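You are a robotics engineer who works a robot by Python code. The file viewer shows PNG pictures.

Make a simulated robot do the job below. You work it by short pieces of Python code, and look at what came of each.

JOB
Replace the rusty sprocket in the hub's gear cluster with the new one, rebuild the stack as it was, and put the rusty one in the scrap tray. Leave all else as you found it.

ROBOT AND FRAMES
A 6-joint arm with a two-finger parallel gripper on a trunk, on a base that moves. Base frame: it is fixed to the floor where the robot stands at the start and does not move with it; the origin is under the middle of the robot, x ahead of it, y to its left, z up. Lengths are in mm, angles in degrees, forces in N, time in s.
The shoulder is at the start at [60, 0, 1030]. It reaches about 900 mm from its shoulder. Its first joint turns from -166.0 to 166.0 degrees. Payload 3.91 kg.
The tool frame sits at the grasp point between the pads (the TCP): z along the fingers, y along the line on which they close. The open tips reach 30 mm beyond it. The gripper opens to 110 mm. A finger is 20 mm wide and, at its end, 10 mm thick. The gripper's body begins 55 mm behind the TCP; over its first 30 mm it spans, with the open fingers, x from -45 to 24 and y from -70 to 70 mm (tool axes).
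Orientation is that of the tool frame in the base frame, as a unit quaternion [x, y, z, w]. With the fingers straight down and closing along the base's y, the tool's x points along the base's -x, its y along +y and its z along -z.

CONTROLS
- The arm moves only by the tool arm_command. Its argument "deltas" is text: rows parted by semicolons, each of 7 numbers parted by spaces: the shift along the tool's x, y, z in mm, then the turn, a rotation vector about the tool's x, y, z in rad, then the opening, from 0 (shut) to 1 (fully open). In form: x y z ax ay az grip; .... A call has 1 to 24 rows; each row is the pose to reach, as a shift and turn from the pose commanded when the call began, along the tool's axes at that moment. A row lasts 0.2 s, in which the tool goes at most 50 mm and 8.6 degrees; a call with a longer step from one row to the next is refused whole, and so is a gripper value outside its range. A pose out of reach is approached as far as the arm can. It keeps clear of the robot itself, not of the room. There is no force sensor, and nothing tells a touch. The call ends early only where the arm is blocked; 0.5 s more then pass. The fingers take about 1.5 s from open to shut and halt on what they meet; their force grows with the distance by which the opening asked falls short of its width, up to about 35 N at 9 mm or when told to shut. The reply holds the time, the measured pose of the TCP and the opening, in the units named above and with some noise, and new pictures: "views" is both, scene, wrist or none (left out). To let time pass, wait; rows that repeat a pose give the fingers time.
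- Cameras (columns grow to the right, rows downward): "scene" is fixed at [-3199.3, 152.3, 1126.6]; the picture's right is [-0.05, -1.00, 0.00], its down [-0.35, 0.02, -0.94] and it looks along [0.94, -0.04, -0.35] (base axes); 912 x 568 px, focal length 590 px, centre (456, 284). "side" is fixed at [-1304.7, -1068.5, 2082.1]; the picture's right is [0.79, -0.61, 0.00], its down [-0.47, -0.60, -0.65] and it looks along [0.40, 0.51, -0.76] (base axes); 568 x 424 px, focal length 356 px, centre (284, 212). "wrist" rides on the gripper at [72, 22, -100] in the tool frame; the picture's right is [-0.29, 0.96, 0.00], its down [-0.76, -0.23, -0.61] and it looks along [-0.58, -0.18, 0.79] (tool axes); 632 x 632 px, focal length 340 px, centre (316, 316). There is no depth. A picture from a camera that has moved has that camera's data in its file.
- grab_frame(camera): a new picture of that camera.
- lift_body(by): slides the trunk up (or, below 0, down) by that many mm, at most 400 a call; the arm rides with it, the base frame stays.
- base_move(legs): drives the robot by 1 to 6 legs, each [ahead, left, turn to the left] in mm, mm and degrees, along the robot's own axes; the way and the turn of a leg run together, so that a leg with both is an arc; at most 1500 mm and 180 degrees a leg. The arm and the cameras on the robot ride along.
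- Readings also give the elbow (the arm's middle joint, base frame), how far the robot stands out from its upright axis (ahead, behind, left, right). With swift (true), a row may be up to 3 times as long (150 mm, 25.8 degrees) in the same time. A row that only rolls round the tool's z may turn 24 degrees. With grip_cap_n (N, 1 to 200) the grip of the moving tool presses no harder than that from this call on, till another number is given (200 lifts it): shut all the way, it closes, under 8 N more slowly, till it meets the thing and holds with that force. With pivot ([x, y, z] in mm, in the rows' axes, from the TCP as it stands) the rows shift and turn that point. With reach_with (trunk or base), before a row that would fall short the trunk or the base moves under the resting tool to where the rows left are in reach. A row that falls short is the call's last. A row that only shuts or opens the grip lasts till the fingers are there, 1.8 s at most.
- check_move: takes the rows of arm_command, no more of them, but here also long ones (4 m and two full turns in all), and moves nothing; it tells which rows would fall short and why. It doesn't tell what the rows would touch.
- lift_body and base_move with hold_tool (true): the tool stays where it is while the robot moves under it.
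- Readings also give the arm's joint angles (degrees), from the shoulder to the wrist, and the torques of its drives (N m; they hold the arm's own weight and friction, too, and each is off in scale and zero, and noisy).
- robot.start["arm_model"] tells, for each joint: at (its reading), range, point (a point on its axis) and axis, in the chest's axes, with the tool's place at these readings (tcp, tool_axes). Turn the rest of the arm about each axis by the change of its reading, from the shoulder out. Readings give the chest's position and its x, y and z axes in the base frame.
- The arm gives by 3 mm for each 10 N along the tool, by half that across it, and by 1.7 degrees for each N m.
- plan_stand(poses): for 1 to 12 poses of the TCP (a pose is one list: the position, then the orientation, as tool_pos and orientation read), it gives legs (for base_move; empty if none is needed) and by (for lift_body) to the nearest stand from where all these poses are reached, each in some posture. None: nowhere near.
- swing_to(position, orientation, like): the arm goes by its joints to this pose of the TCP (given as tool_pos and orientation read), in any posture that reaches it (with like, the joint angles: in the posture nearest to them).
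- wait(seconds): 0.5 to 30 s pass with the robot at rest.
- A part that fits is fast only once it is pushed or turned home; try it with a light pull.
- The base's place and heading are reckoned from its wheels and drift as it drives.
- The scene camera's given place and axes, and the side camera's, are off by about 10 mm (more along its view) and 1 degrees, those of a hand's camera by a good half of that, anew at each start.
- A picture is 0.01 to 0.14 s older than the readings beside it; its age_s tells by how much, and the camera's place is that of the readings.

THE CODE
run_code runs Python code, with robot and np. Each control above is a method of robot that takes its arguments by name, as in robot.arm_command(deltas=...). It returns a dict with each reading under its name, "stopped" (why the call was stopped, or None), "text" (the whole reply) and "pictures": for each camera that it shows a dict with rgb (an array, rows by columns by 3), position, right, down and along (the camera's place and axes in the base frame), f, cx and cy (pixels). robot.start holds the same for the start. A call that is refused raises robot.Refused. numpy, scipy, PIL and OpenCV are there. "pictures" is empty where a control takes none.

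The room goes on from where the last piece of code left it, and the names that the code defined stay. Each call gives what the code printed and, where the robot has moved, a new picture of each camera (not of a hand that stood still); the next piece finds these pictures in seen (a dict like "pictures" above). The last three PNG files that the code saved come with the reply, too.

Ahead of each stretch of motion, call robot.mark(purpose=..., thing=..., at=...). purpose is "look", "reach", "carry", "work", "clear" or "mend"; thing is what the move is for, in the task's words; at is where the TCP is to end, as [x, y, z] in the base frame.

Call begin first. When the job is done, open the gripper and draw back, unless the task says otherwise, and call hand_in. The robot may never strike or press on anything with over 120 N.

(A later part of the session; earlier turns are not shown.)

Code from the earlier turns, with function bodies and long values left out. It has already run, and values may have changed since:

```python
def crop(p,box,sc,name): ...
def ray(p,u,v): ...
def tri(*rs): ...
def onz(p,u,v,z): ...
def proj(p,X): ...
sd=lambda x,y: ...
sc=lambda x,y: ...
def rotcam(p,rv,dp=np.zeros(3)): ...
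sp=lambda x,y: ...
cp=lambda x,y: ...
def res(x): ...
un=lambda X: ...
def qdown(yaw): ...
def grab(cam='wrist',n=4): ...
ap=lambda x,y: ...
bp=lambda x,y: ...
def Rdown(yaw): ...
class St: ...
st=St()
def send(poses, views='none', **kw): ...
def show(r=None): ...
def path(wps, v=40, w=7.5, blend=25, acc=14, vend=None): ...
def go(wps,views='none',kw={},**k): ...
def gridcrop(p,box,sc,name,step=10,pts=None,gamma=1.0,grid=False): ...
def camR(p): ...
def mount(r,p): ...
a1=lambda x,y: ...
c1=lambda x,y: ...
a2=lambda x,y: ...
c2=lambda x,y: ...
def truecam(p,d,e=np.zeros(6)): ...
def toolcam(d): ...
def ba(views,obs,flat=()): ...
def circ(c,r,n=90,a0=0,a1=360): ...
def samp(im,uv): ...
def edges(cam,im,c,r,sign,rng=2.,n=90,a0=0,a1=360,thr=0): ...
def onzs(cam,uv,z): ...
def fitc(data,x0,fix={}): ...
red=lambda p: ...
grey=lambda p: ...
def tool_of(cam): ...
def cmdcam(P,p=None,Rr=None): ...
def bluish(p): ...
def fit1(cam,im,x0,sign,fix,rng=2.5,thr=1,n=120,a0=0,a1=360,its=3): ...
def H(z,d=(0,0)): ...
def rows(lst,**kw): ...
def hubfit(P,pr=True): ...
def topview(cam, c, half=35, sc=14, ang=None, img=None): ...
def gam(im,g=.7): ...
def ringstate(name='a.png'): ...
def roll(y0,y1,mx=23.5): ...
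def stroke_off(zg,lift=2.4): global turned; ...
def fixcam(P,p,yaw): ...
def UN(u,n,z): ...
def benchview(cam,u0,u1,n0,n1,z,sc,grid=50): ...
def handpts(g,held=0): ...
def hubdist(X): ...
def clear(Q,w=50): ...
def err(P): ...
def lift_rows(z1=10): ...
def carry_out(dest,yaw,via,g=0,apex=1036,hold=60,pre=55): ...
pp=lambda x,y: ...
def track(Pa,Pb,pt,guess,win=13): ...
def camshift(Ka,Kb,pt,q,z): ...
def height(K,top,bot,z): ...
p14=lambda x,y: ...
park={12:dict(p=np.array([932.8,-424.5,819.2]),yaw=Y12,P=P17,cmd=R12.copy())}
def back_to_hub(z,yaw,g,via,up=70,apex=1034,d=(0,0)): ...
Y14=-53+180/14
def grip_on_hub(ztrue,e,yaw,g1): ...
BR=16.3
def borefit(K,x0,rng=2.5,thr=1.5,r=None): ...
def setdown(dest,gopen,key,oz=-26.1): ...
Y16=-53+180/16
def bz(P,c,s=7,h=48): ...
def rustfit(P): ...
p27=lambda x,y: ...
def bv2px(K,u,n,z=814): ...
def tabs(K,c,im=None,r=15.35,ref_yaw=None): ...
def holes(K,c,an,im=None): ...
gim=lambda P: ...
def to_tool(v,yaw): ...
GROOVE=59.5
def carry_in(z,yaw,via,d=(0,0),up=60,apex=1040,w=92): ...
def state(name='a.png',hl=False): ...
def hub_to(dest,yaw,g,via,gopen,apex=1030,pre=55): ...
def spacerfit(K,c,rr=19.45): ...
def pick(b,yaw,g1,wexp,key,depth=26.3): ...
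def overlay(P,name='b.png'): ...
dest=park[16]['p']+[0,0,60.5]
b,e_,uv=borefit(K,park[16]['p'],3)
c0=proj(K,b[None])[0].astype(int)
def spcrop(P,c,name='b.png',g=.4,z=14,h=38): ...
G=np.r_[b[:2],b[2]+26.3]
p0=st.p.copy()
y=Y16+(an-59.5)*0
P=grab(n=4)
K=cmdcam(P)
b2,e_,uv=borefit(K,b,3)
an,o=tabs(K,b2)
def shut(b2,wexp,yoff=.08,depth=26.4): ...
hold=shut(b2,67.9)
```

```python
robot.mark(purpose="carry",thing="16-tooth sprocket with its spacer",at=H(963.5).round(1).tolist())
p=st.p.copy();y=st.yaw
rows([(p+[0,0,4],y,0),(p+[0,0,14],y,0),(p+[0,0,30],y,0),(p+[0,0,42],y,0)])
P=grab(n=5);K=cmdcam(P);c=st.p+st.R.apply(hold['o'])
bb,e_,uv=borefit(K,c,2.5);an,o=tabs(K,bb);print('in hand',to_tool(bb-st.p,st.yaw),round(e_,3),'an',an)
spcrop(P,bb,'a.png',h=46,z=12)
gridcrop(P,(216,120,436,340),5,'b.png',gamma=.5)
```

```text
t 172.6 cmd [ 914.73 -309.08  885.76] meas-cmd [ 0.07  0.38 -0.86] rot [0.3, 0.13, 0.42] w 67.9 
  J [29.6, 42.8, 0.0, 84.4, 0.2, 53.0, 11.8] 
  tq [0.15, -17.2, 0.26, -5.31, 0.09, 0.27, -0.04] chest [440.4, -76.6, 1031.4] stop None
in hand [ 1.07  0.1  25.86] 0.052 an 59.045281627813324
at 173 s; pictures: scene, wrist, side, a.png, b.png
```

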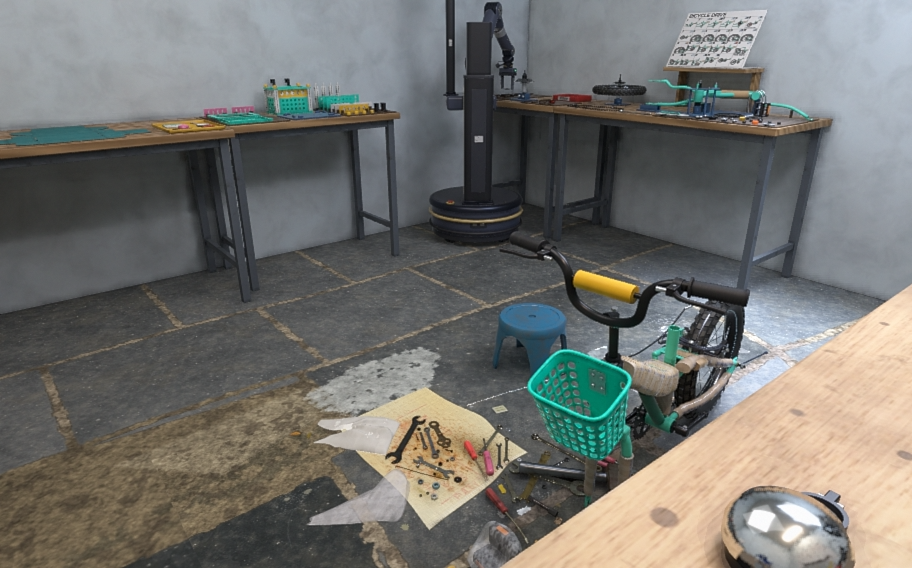

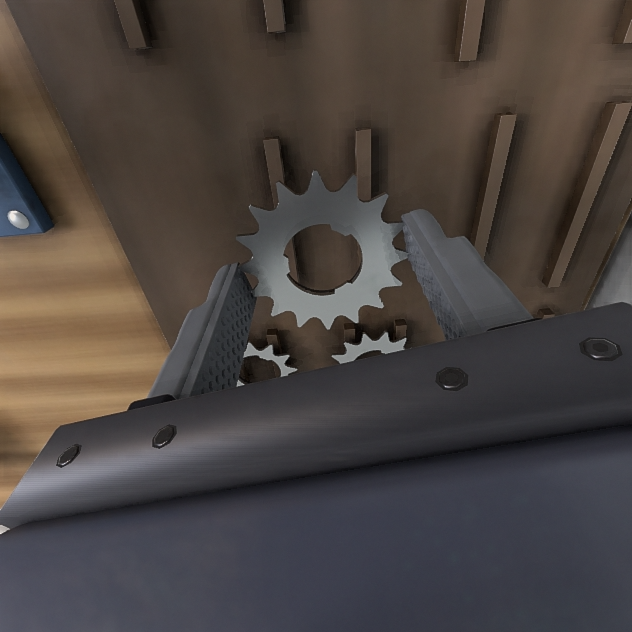

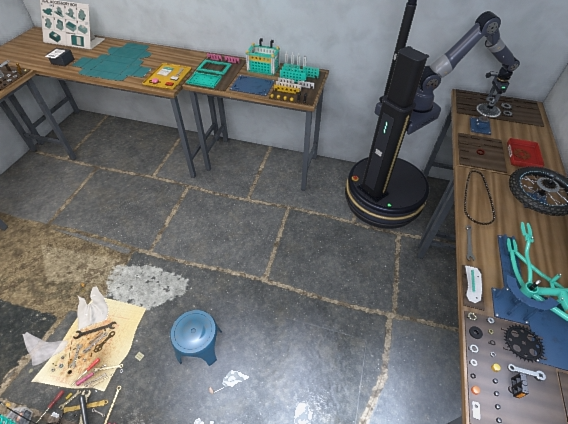

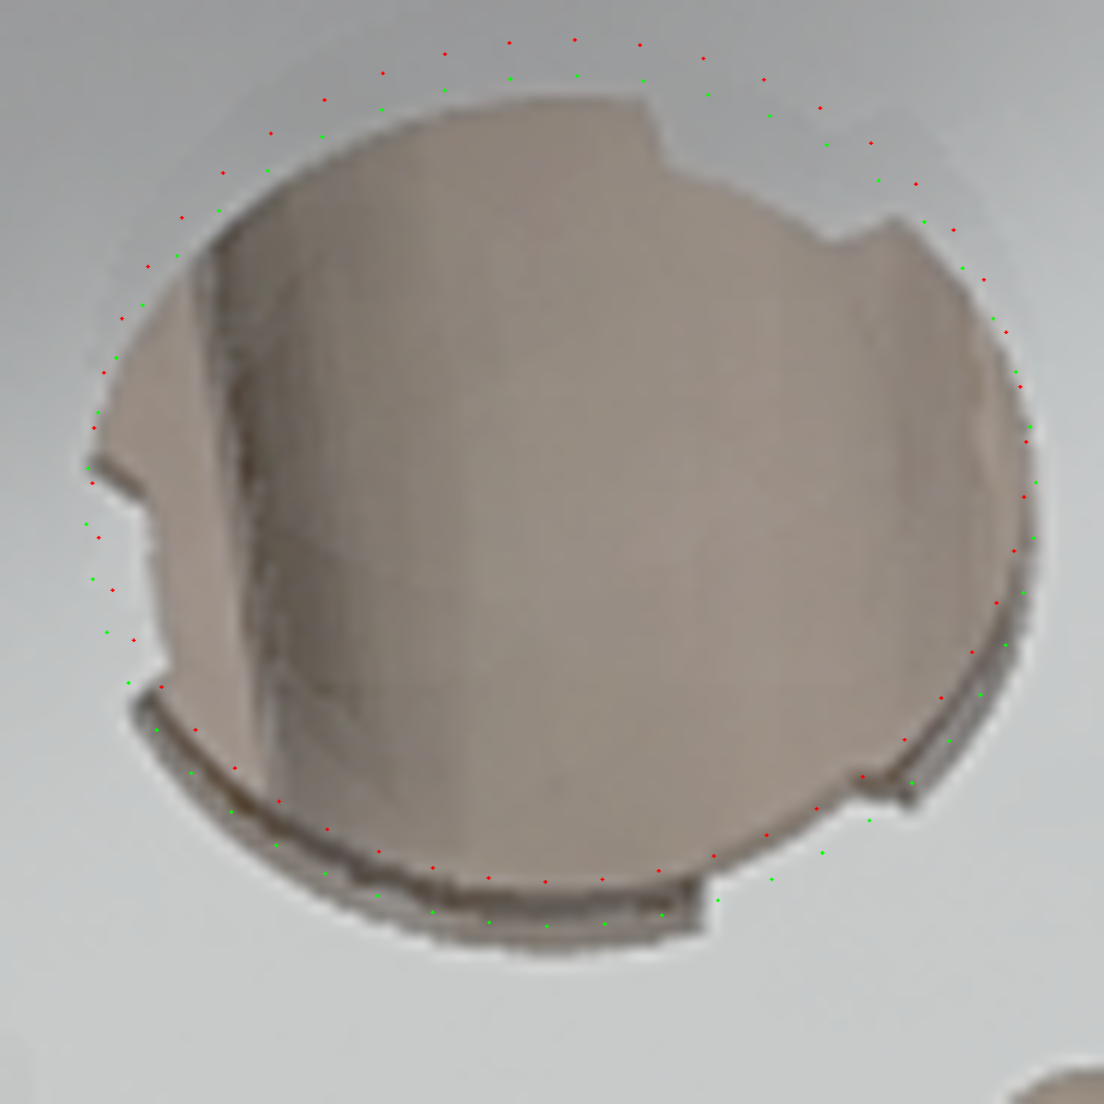

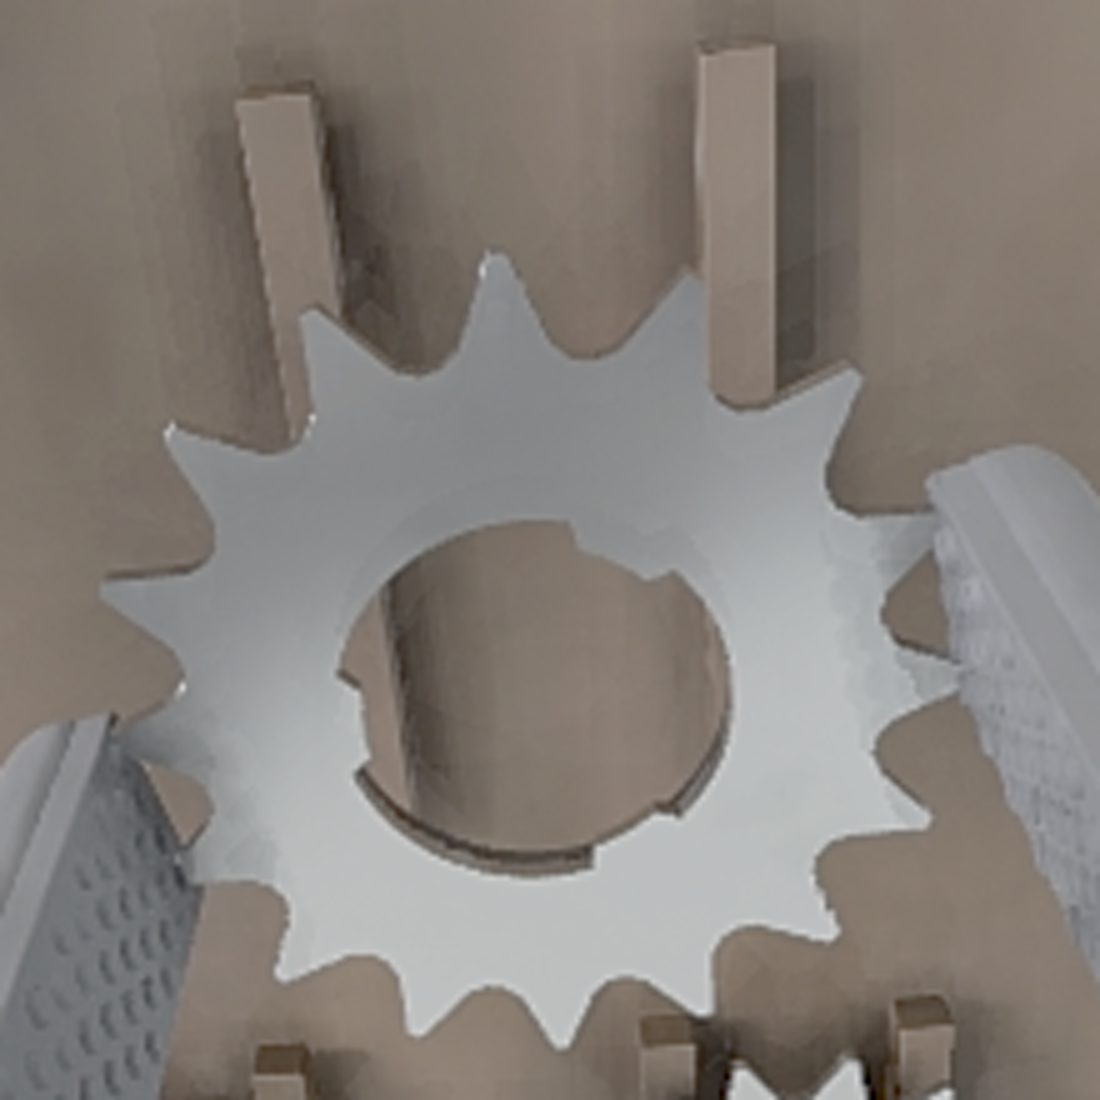

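```python
hold['o']=(hold['o']+to_tool(bb-st.p,st.yaw))/2
E0=np.array([.3,-.2])
YI=GROOVE-hold['an'];d=E0-Rdown(YI).apply(hold['o'])[:2];print(YI,d)
carry_in(987.8,YI,UN(490,785,1010),d=d,up=30,w=84)
r=state()
```

```text
-41.302282342662465 [ 0.99 -0.95]
14 clear [86 22 78]
[[  54.14   19.07 1030.19]
 [  22.2     7.04 1036.09]
 [   0.99   -0.95 1026.76]
 [   0.99   -0.95 1005.12]
 [   0.99   -0.95  992.13]
 [   0.99   -0.95  987.8 ]]
t 175.7 cmd [ 701.49 -392.45  987.8 ] meas-cmd [-2.99  0.35 -0.1 ] rot [0.3, 0.13, -0.02] w 67.9 
  J [57.9, 19.8, 0.0, 99.3, 0.0, 61.2, -16.4] 
  tq [0.61, -11.92, 0.12, -5.65, 0.16, 0.21, -0.08] chest [440.2, -76.5, 1031.5] stop None
disc [ 702.53 -392.67  914.21   63.19] 0.09 88
part minus hub [-1.73  0.97] top z 962.96 e [ 2.03 -1.17 -1.09]
at 176 s; pictures: scene, wrist, side, a.png
```

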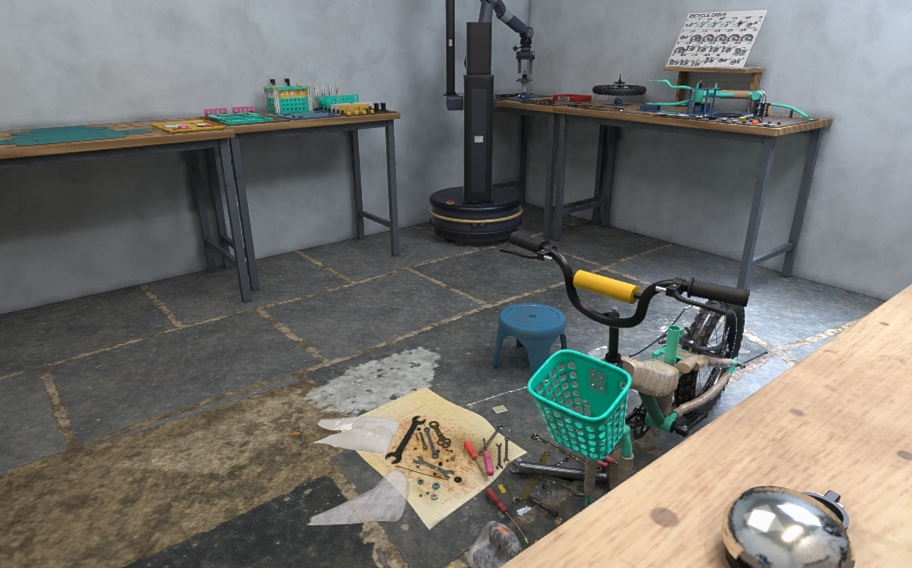

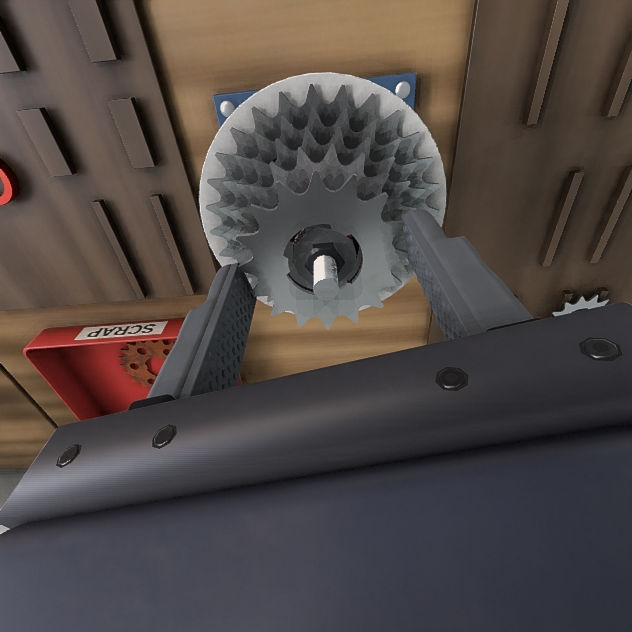

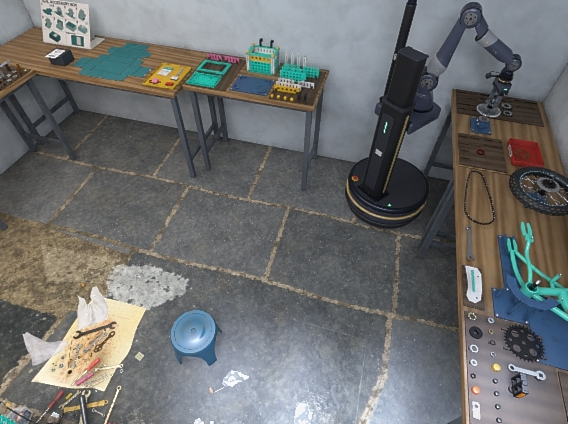

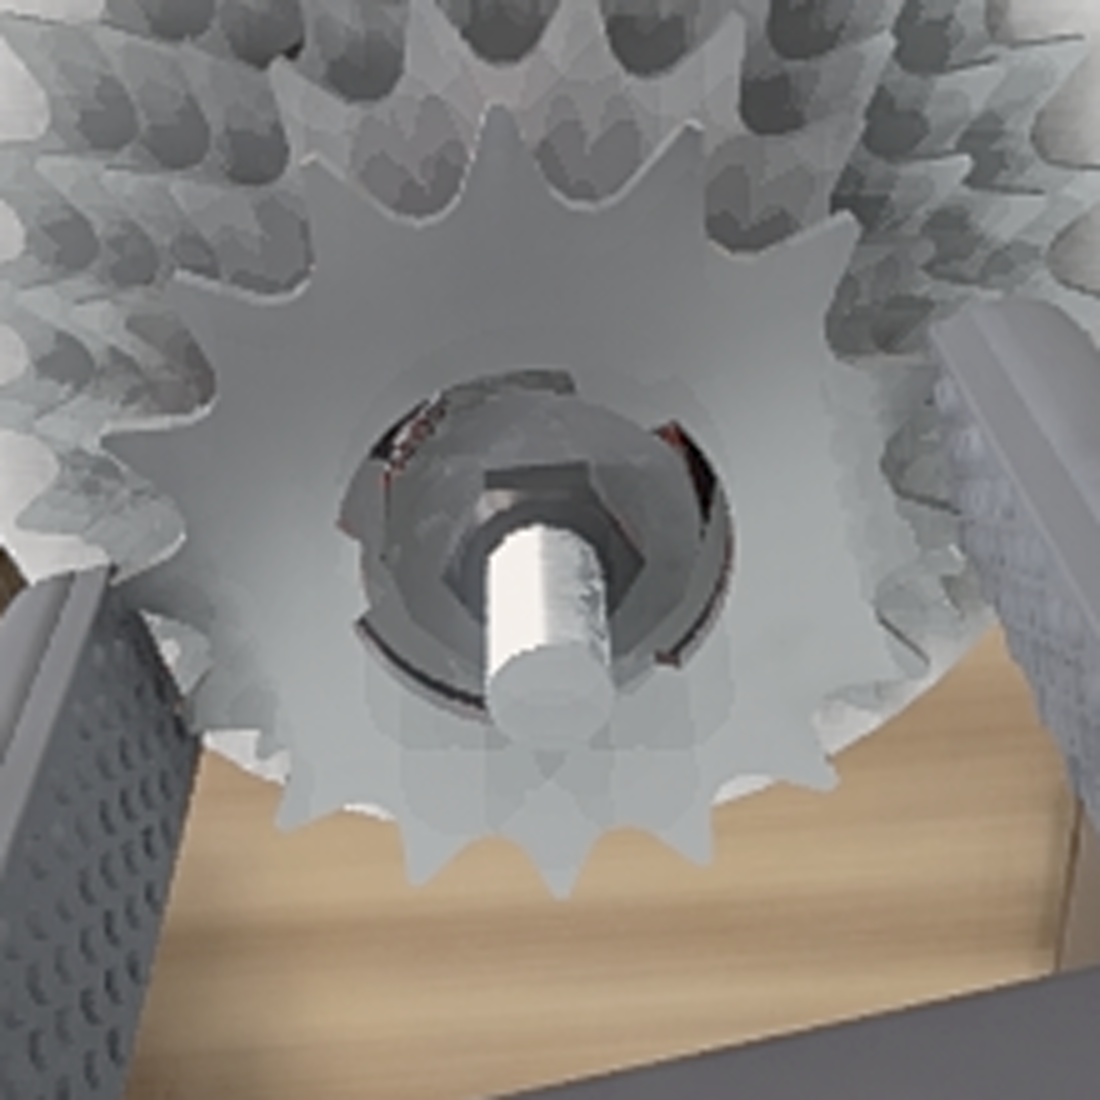

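```python
p=st.p.copy();y=st.yaw
rows([(p+[1.2,-.65,-2],y,0),(p+[1.4,-.8,-6],y,0),(p+[1.4,-.8,-9.5],y,0)])
r=state()
```

```text
t 176.7 cmd [ 702.89 -393.25  978.3 ] meas-cmd [-0.29  0.55  0.6 ] rot [0.3, 0.13, -0.02] w 67.9 
  J [57.7, 20.9, 0.0, 99.7, 0.0, 59.6, -16.2] 
  tq [0.56, -11.53, -0.02, -5.6, 0.08, 0.13, -0.1] chest [440.2, -76.5, 1031.5] stop None
disc [ 702.31 -392.64  914.12   63.19] 0.07 100
part minus hub [-0.11  0.14] top z 953.55 e [ 1.81 -1.14 -1.18]
at 177 s; pictures: scene, wrist, side, a.png
```

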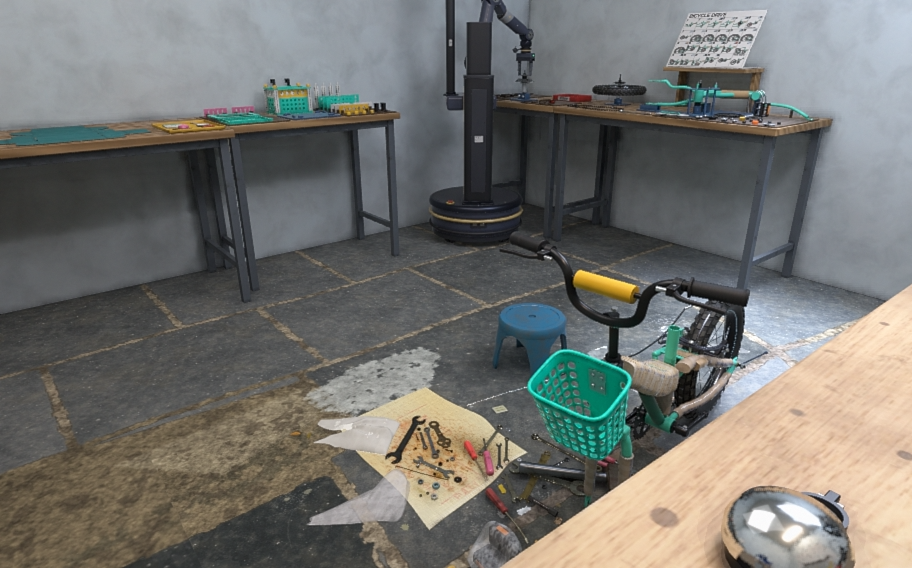

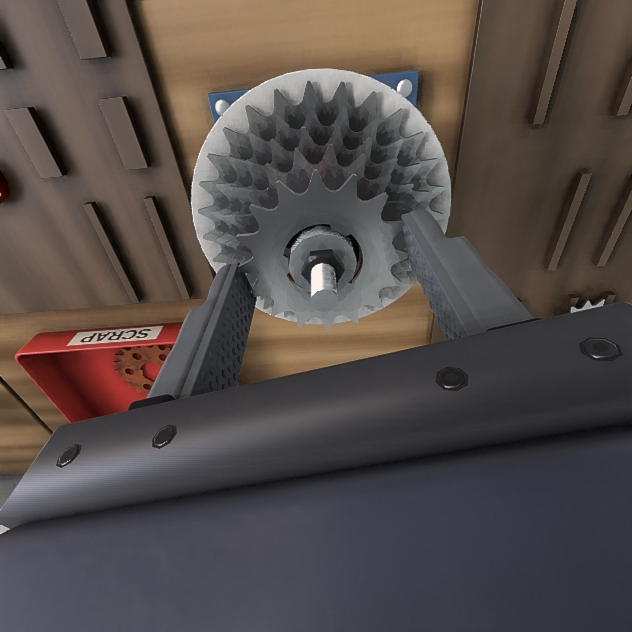

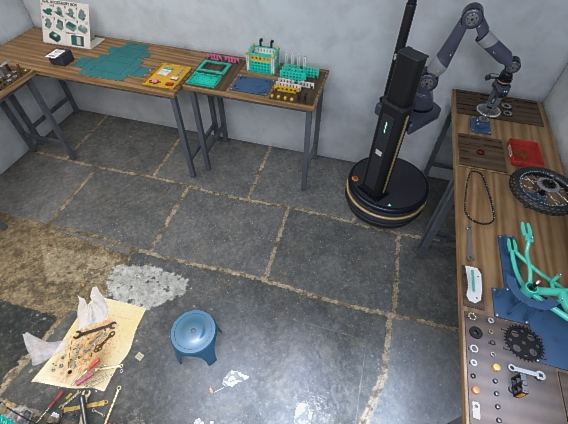

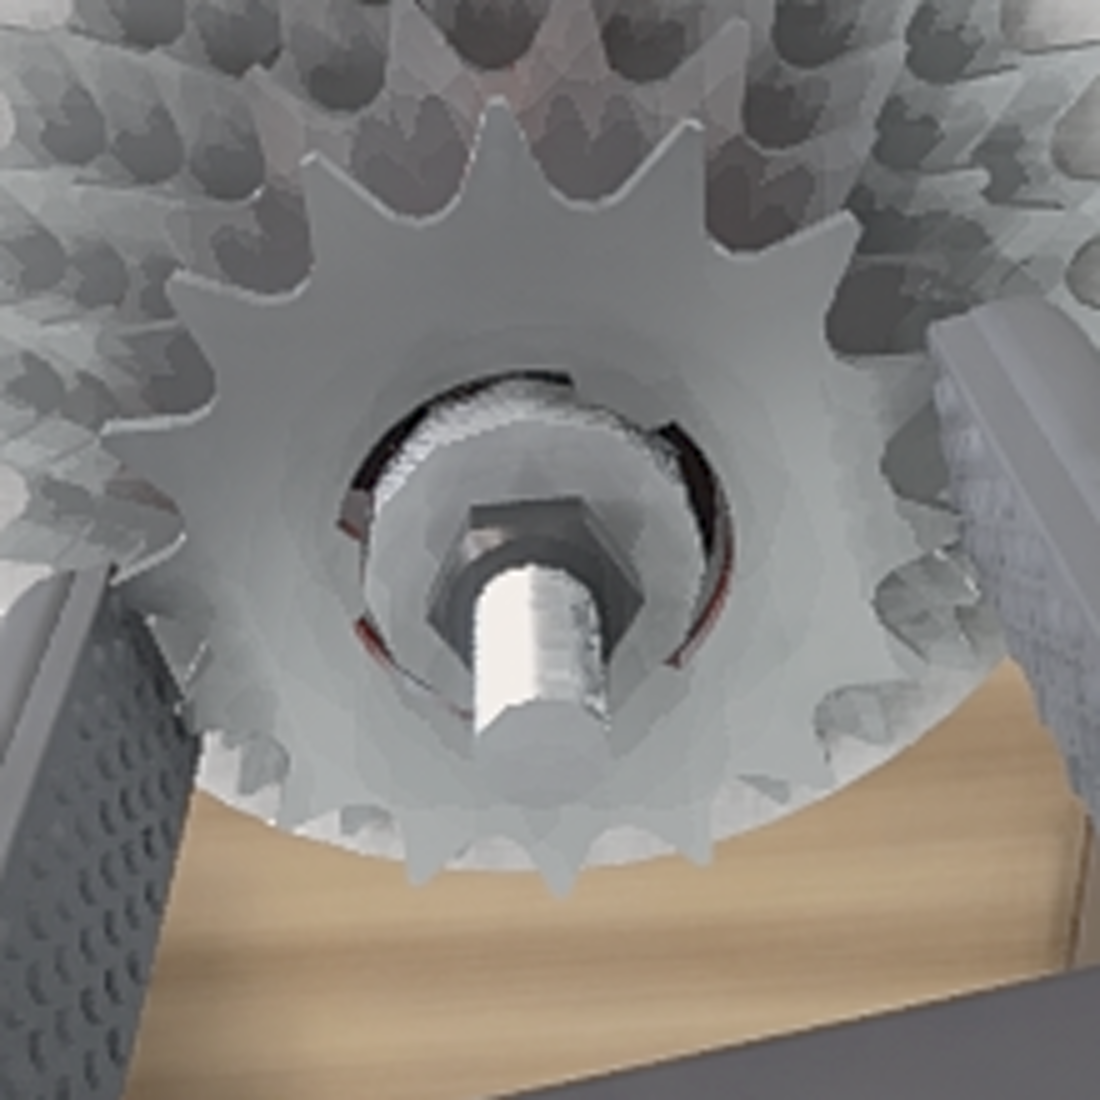

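```python
p=st.p.copy();y=st.yaw
rows([(p+[.05,-.1,-2.5],y,0),(p+[.05,-.1,-5.5],y,0),(p+[.05,-.1,-8.5],y,0)])
r=state()
```

```text
t 178.2 cmd [ 702.94 -393.35  969.8 ] meas-cmd [-1.64  1.35  0.4 ] rot [0.34, 0.24, -0.17] w 67.9 
  J [57.6, 21.9, 0.0, 100.2, -0.1, 58.3, -16.1] 
  tq [-0.71, -11.52, 0.23, -6.7, 0.29, -0.26, -0.02] chest [440.0, -76.4, 1031.5] stop None
disc [ 702.23 -392.76  914.25   63.19] 0.08 102
part minus hub [0.02 0.16] top z 944.91 e [ 1.73 -1.26 -1.05]
at 178 s; pictures: scene, wrist, side, a.png
```

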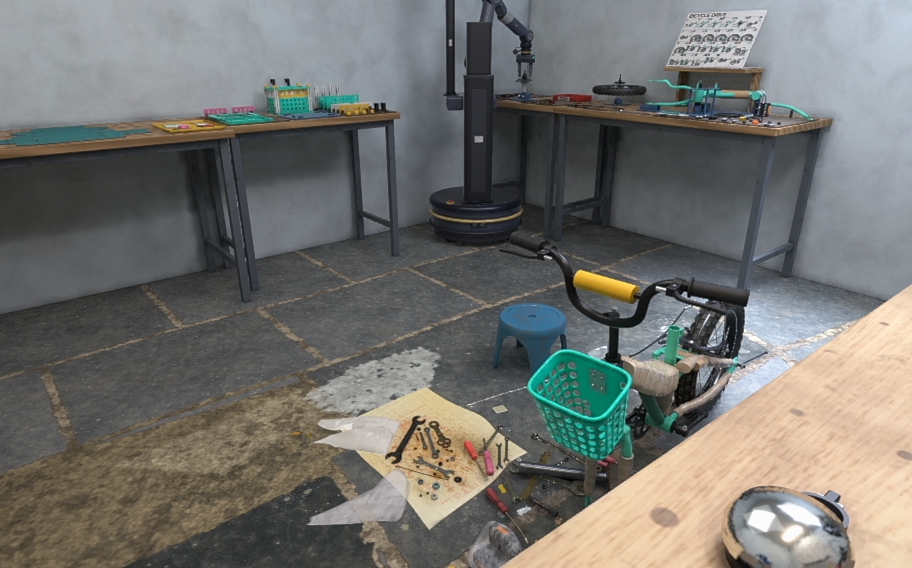

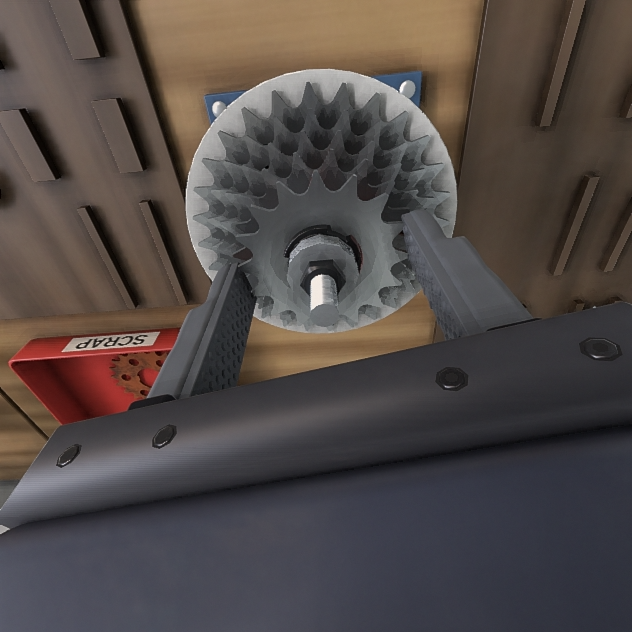

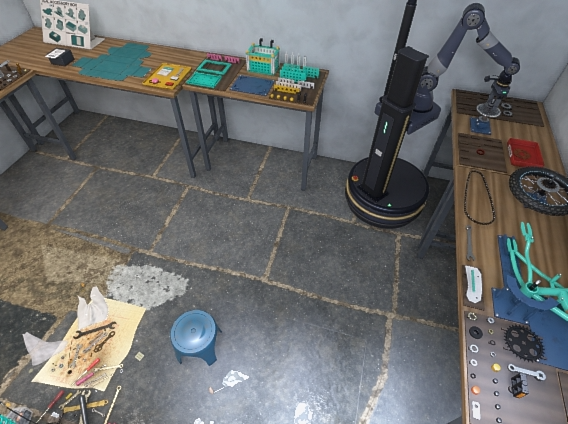

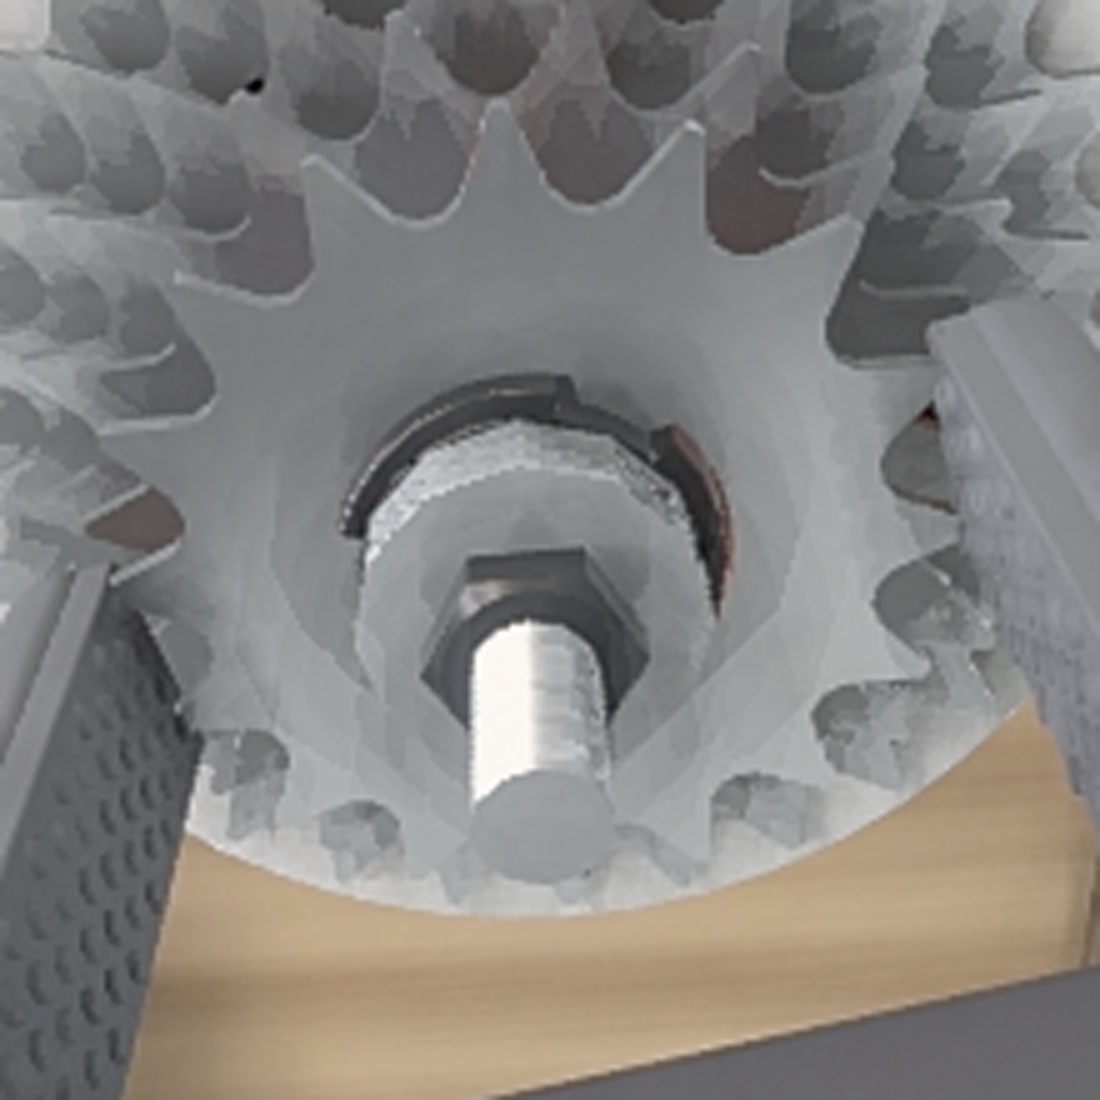

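```python
p=st.p.copy();y=st.yaw
rows([(p+[0,-.1,-2.5],y,0),(p+[0,-.15,-5.5],y,0),(p+[0,-.15,-7.4],y,0)])
r=state()
```

```text
t 179.1 cmd [ 702.94 -393.5   962.4 ] meas-cmd [-0.64  1.   -0.5 ] rot [0.11, -0.04, 0.19] w 67.8 
  J [57.7, 22.5, 0.0, 100.9, 0.0, 56.7, -16.6] 
  tq [0.16, -11.86, 0.23, -5.97, 0.13, -0.18, -0.03] chest [440.1, -76.5, 1031.5] stop None
disc [ 701.82 -392.39  913.9    63.19] 0.07 100
part minus hub [ 0.43 -0.36] top z 937.87 e [ 1.32 -0.89 -1.4 ]
at 179 s; pictures: scene, wrist, side, a.png
```

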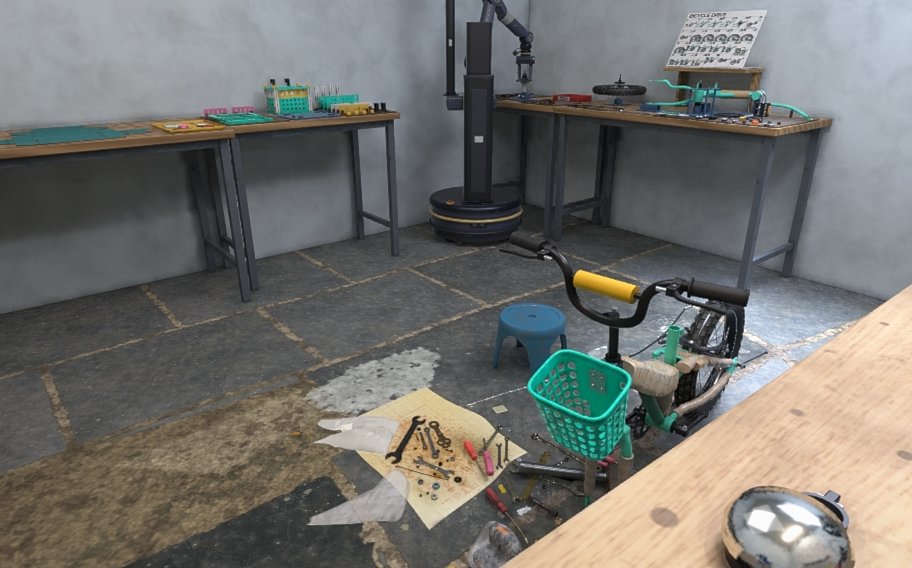

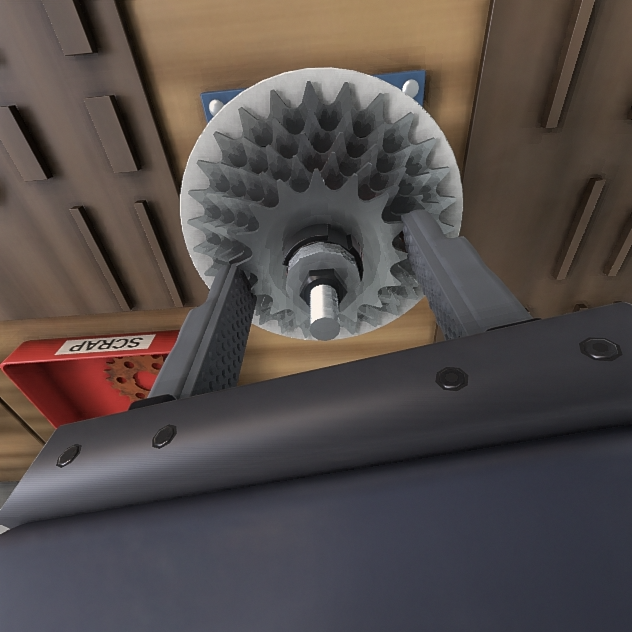

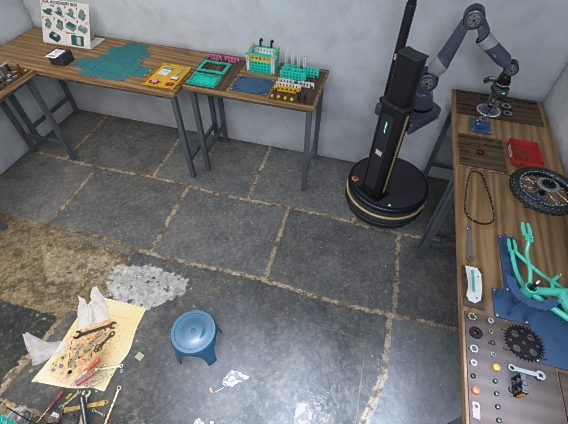

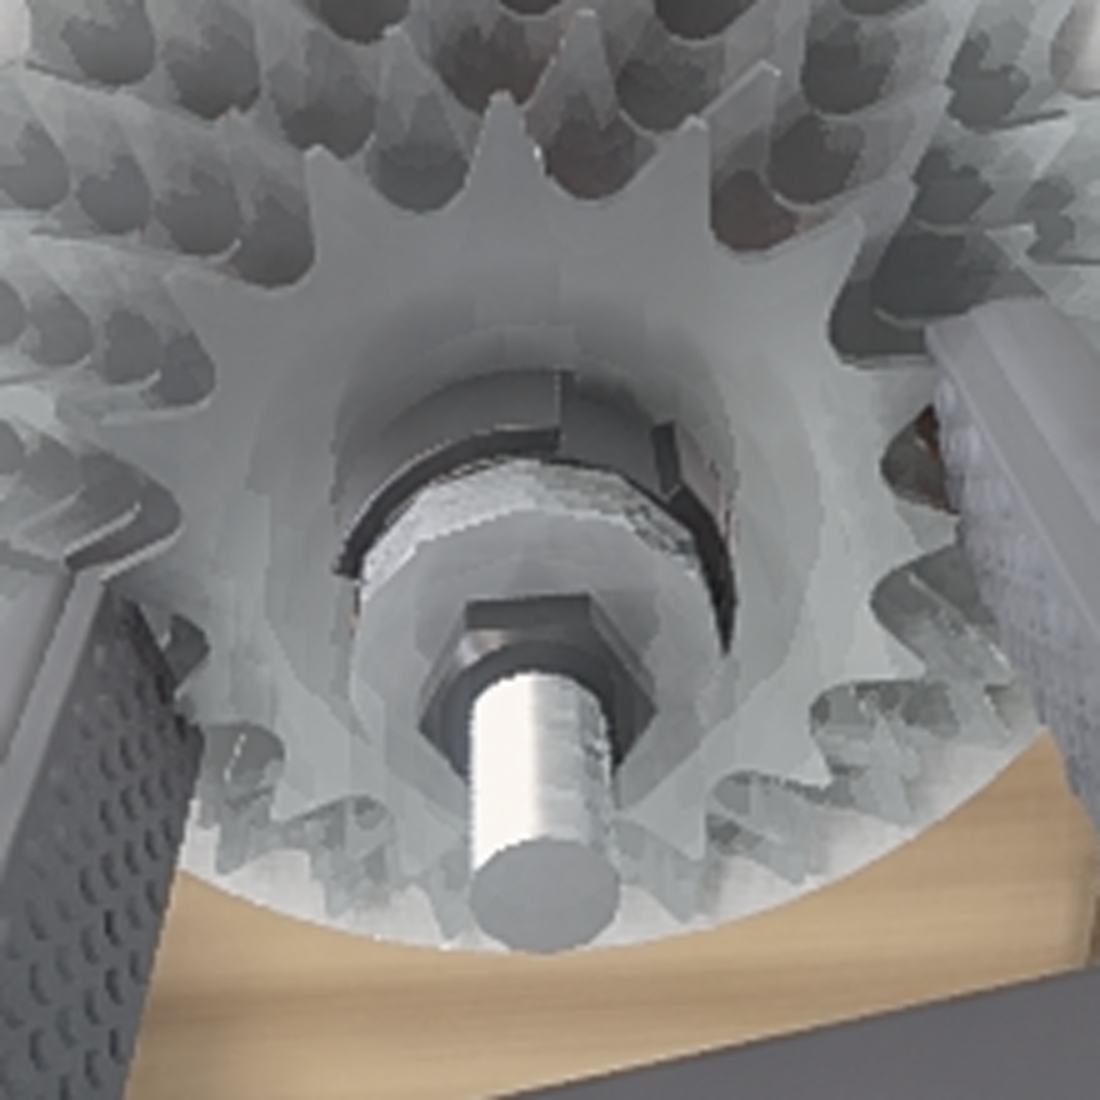

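```python
robot.mark(purpose="clear",thing="16-tooth sprocket",at=st.p.round(1).tolist())
rows([(st.p.copy(),st.yaw,79)])
P=grab(n=4);gridcrop(P,(216,150,436,370),5,'b.png',gamma=.6);P16=P;K16=cmdcam(P);e16=err(P);hold16=hold
# outline of the 16T, taken from the lifted picture, laid on the hub at its old height
def outline(hold,rmin=22,rmax=40):
    K=hold['K'];return None
print(e16)
```

```text
t 180.0 cmd [ 702.94 -393.5   962.4 ] meas-cmd [-0.44  0.7  -0.8 ] rot [0.11, -0.04, 0.19] w 78.5 
  J [57.7, 22.6, 0.0, 100.9, 0.0, 56.6, -16.6] 
  tq [0.38, -11.94, 0.1, -5.19, 0.07, 0.16, -0.05] chest [440.2, -76.6, 1031.5] stop None
disc [ 701.61 -392.09  914.14   63.19] 0.06 102
[ 1.11 -0.59 -1.16]
at 180 s; pictures: scene, wrist, side, b.png
```

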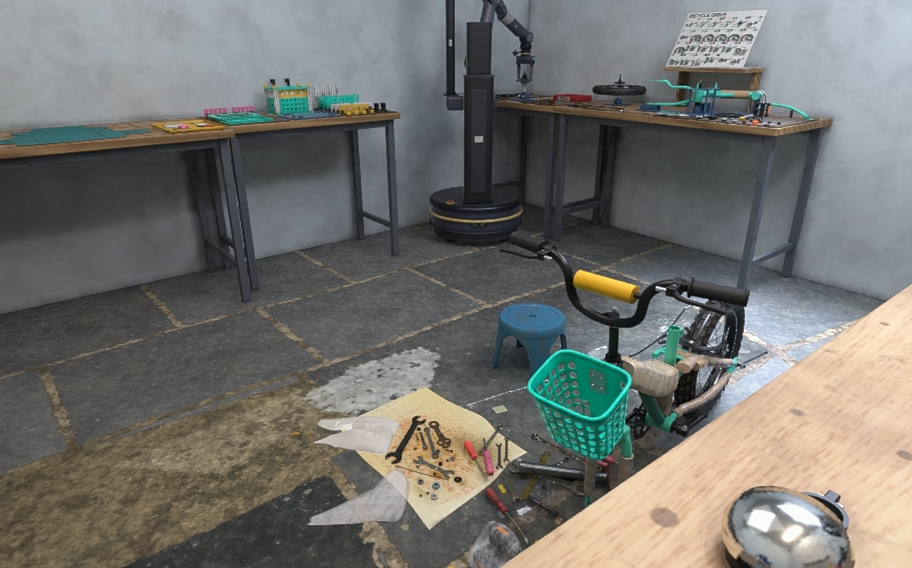

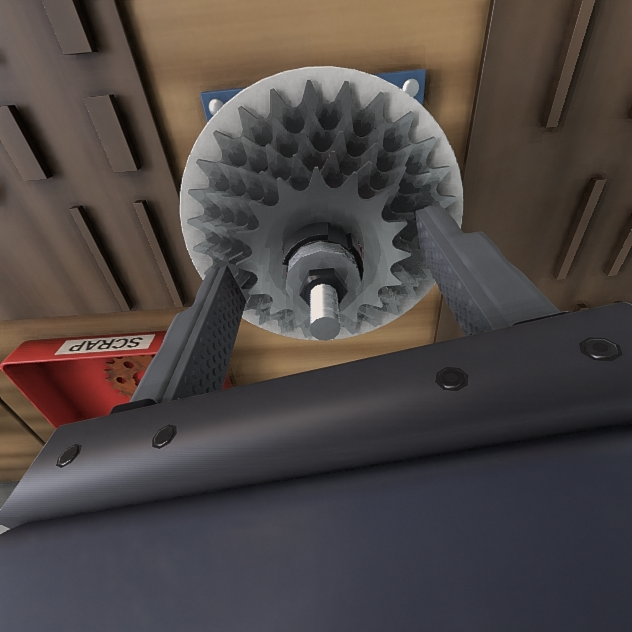

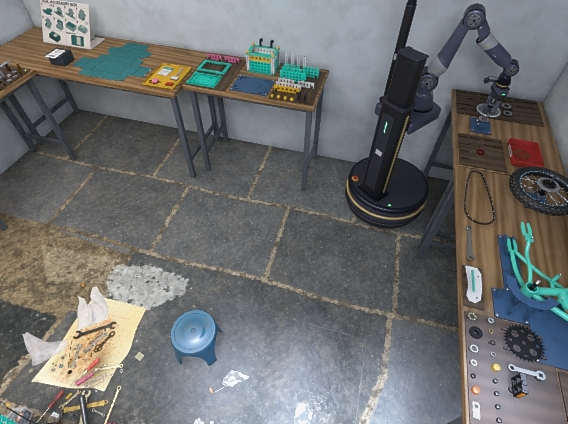

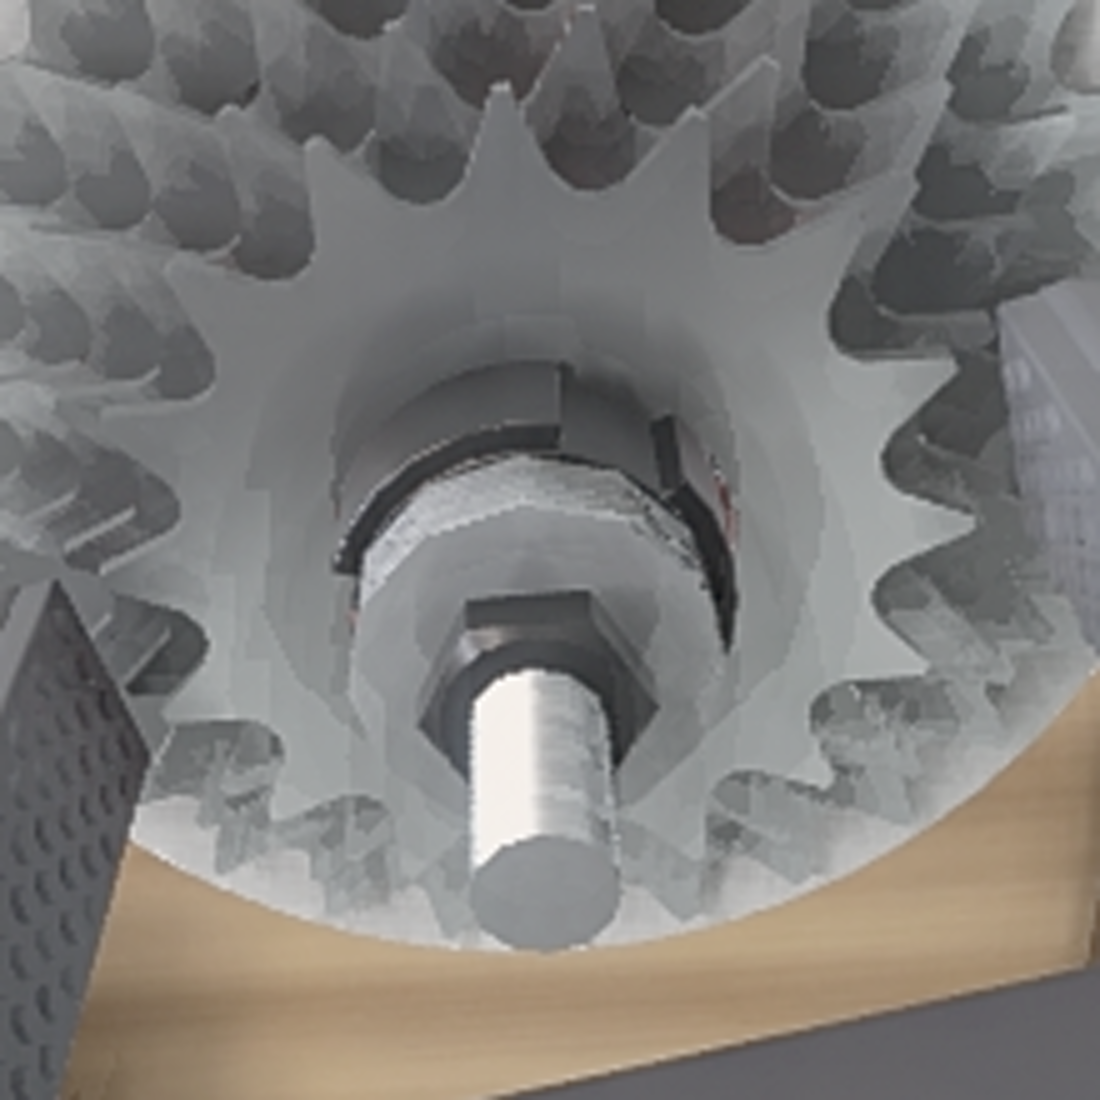

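```python
dest=park[14]['p']+[0,0,58]
robot.mark(purpose="reach",thing="14-tooth sprocket",at=(park[14]['p']+[0,0,26.4]).round(1).tolist())
hub_to(dest,Y14,76,UN(505,860,1010),79)
P=grab(n=4);K=cmdcam(P)
b,e_,uv=borefit(K,park[14]['p'],3);an,o=tabs(K,b);print(b,e_,len(uv),an,o)
c0=proj(K,b[None])[0].astype(int)
gridcrop(P,(c0[0]-110,c0[1]-110,c0[0]+110,c0[1]+110),5,'a.png',gamma=.6,pts=[((0,255,0),uv)])
```

```text
15 clear [99 39 50]
t 184.0 cmd [1001.02 -377.78  875.22] meas-cmd [-0.52  1.18 -0.52] rot [0.04, 0.11, 0.01] w 76.8 
  J [31.0, 57.6, 0.0, 57.5, 0.0, 64.9, 9.2] 
  tq [0.45, -21.8, 0.23, -6.09, 0.11, 0.24, -0.11] chest [441.2, -76.1, 1030.0] stop None
[1000.53 -379.7   817.65] 0.06372690575872042 132 59.50190687571853 [[ 59.31  28.86]
 [179.53  29.68]
 [299.66  29.03]]
at 184 s; pictures: scene, wrist, side, a.png
```

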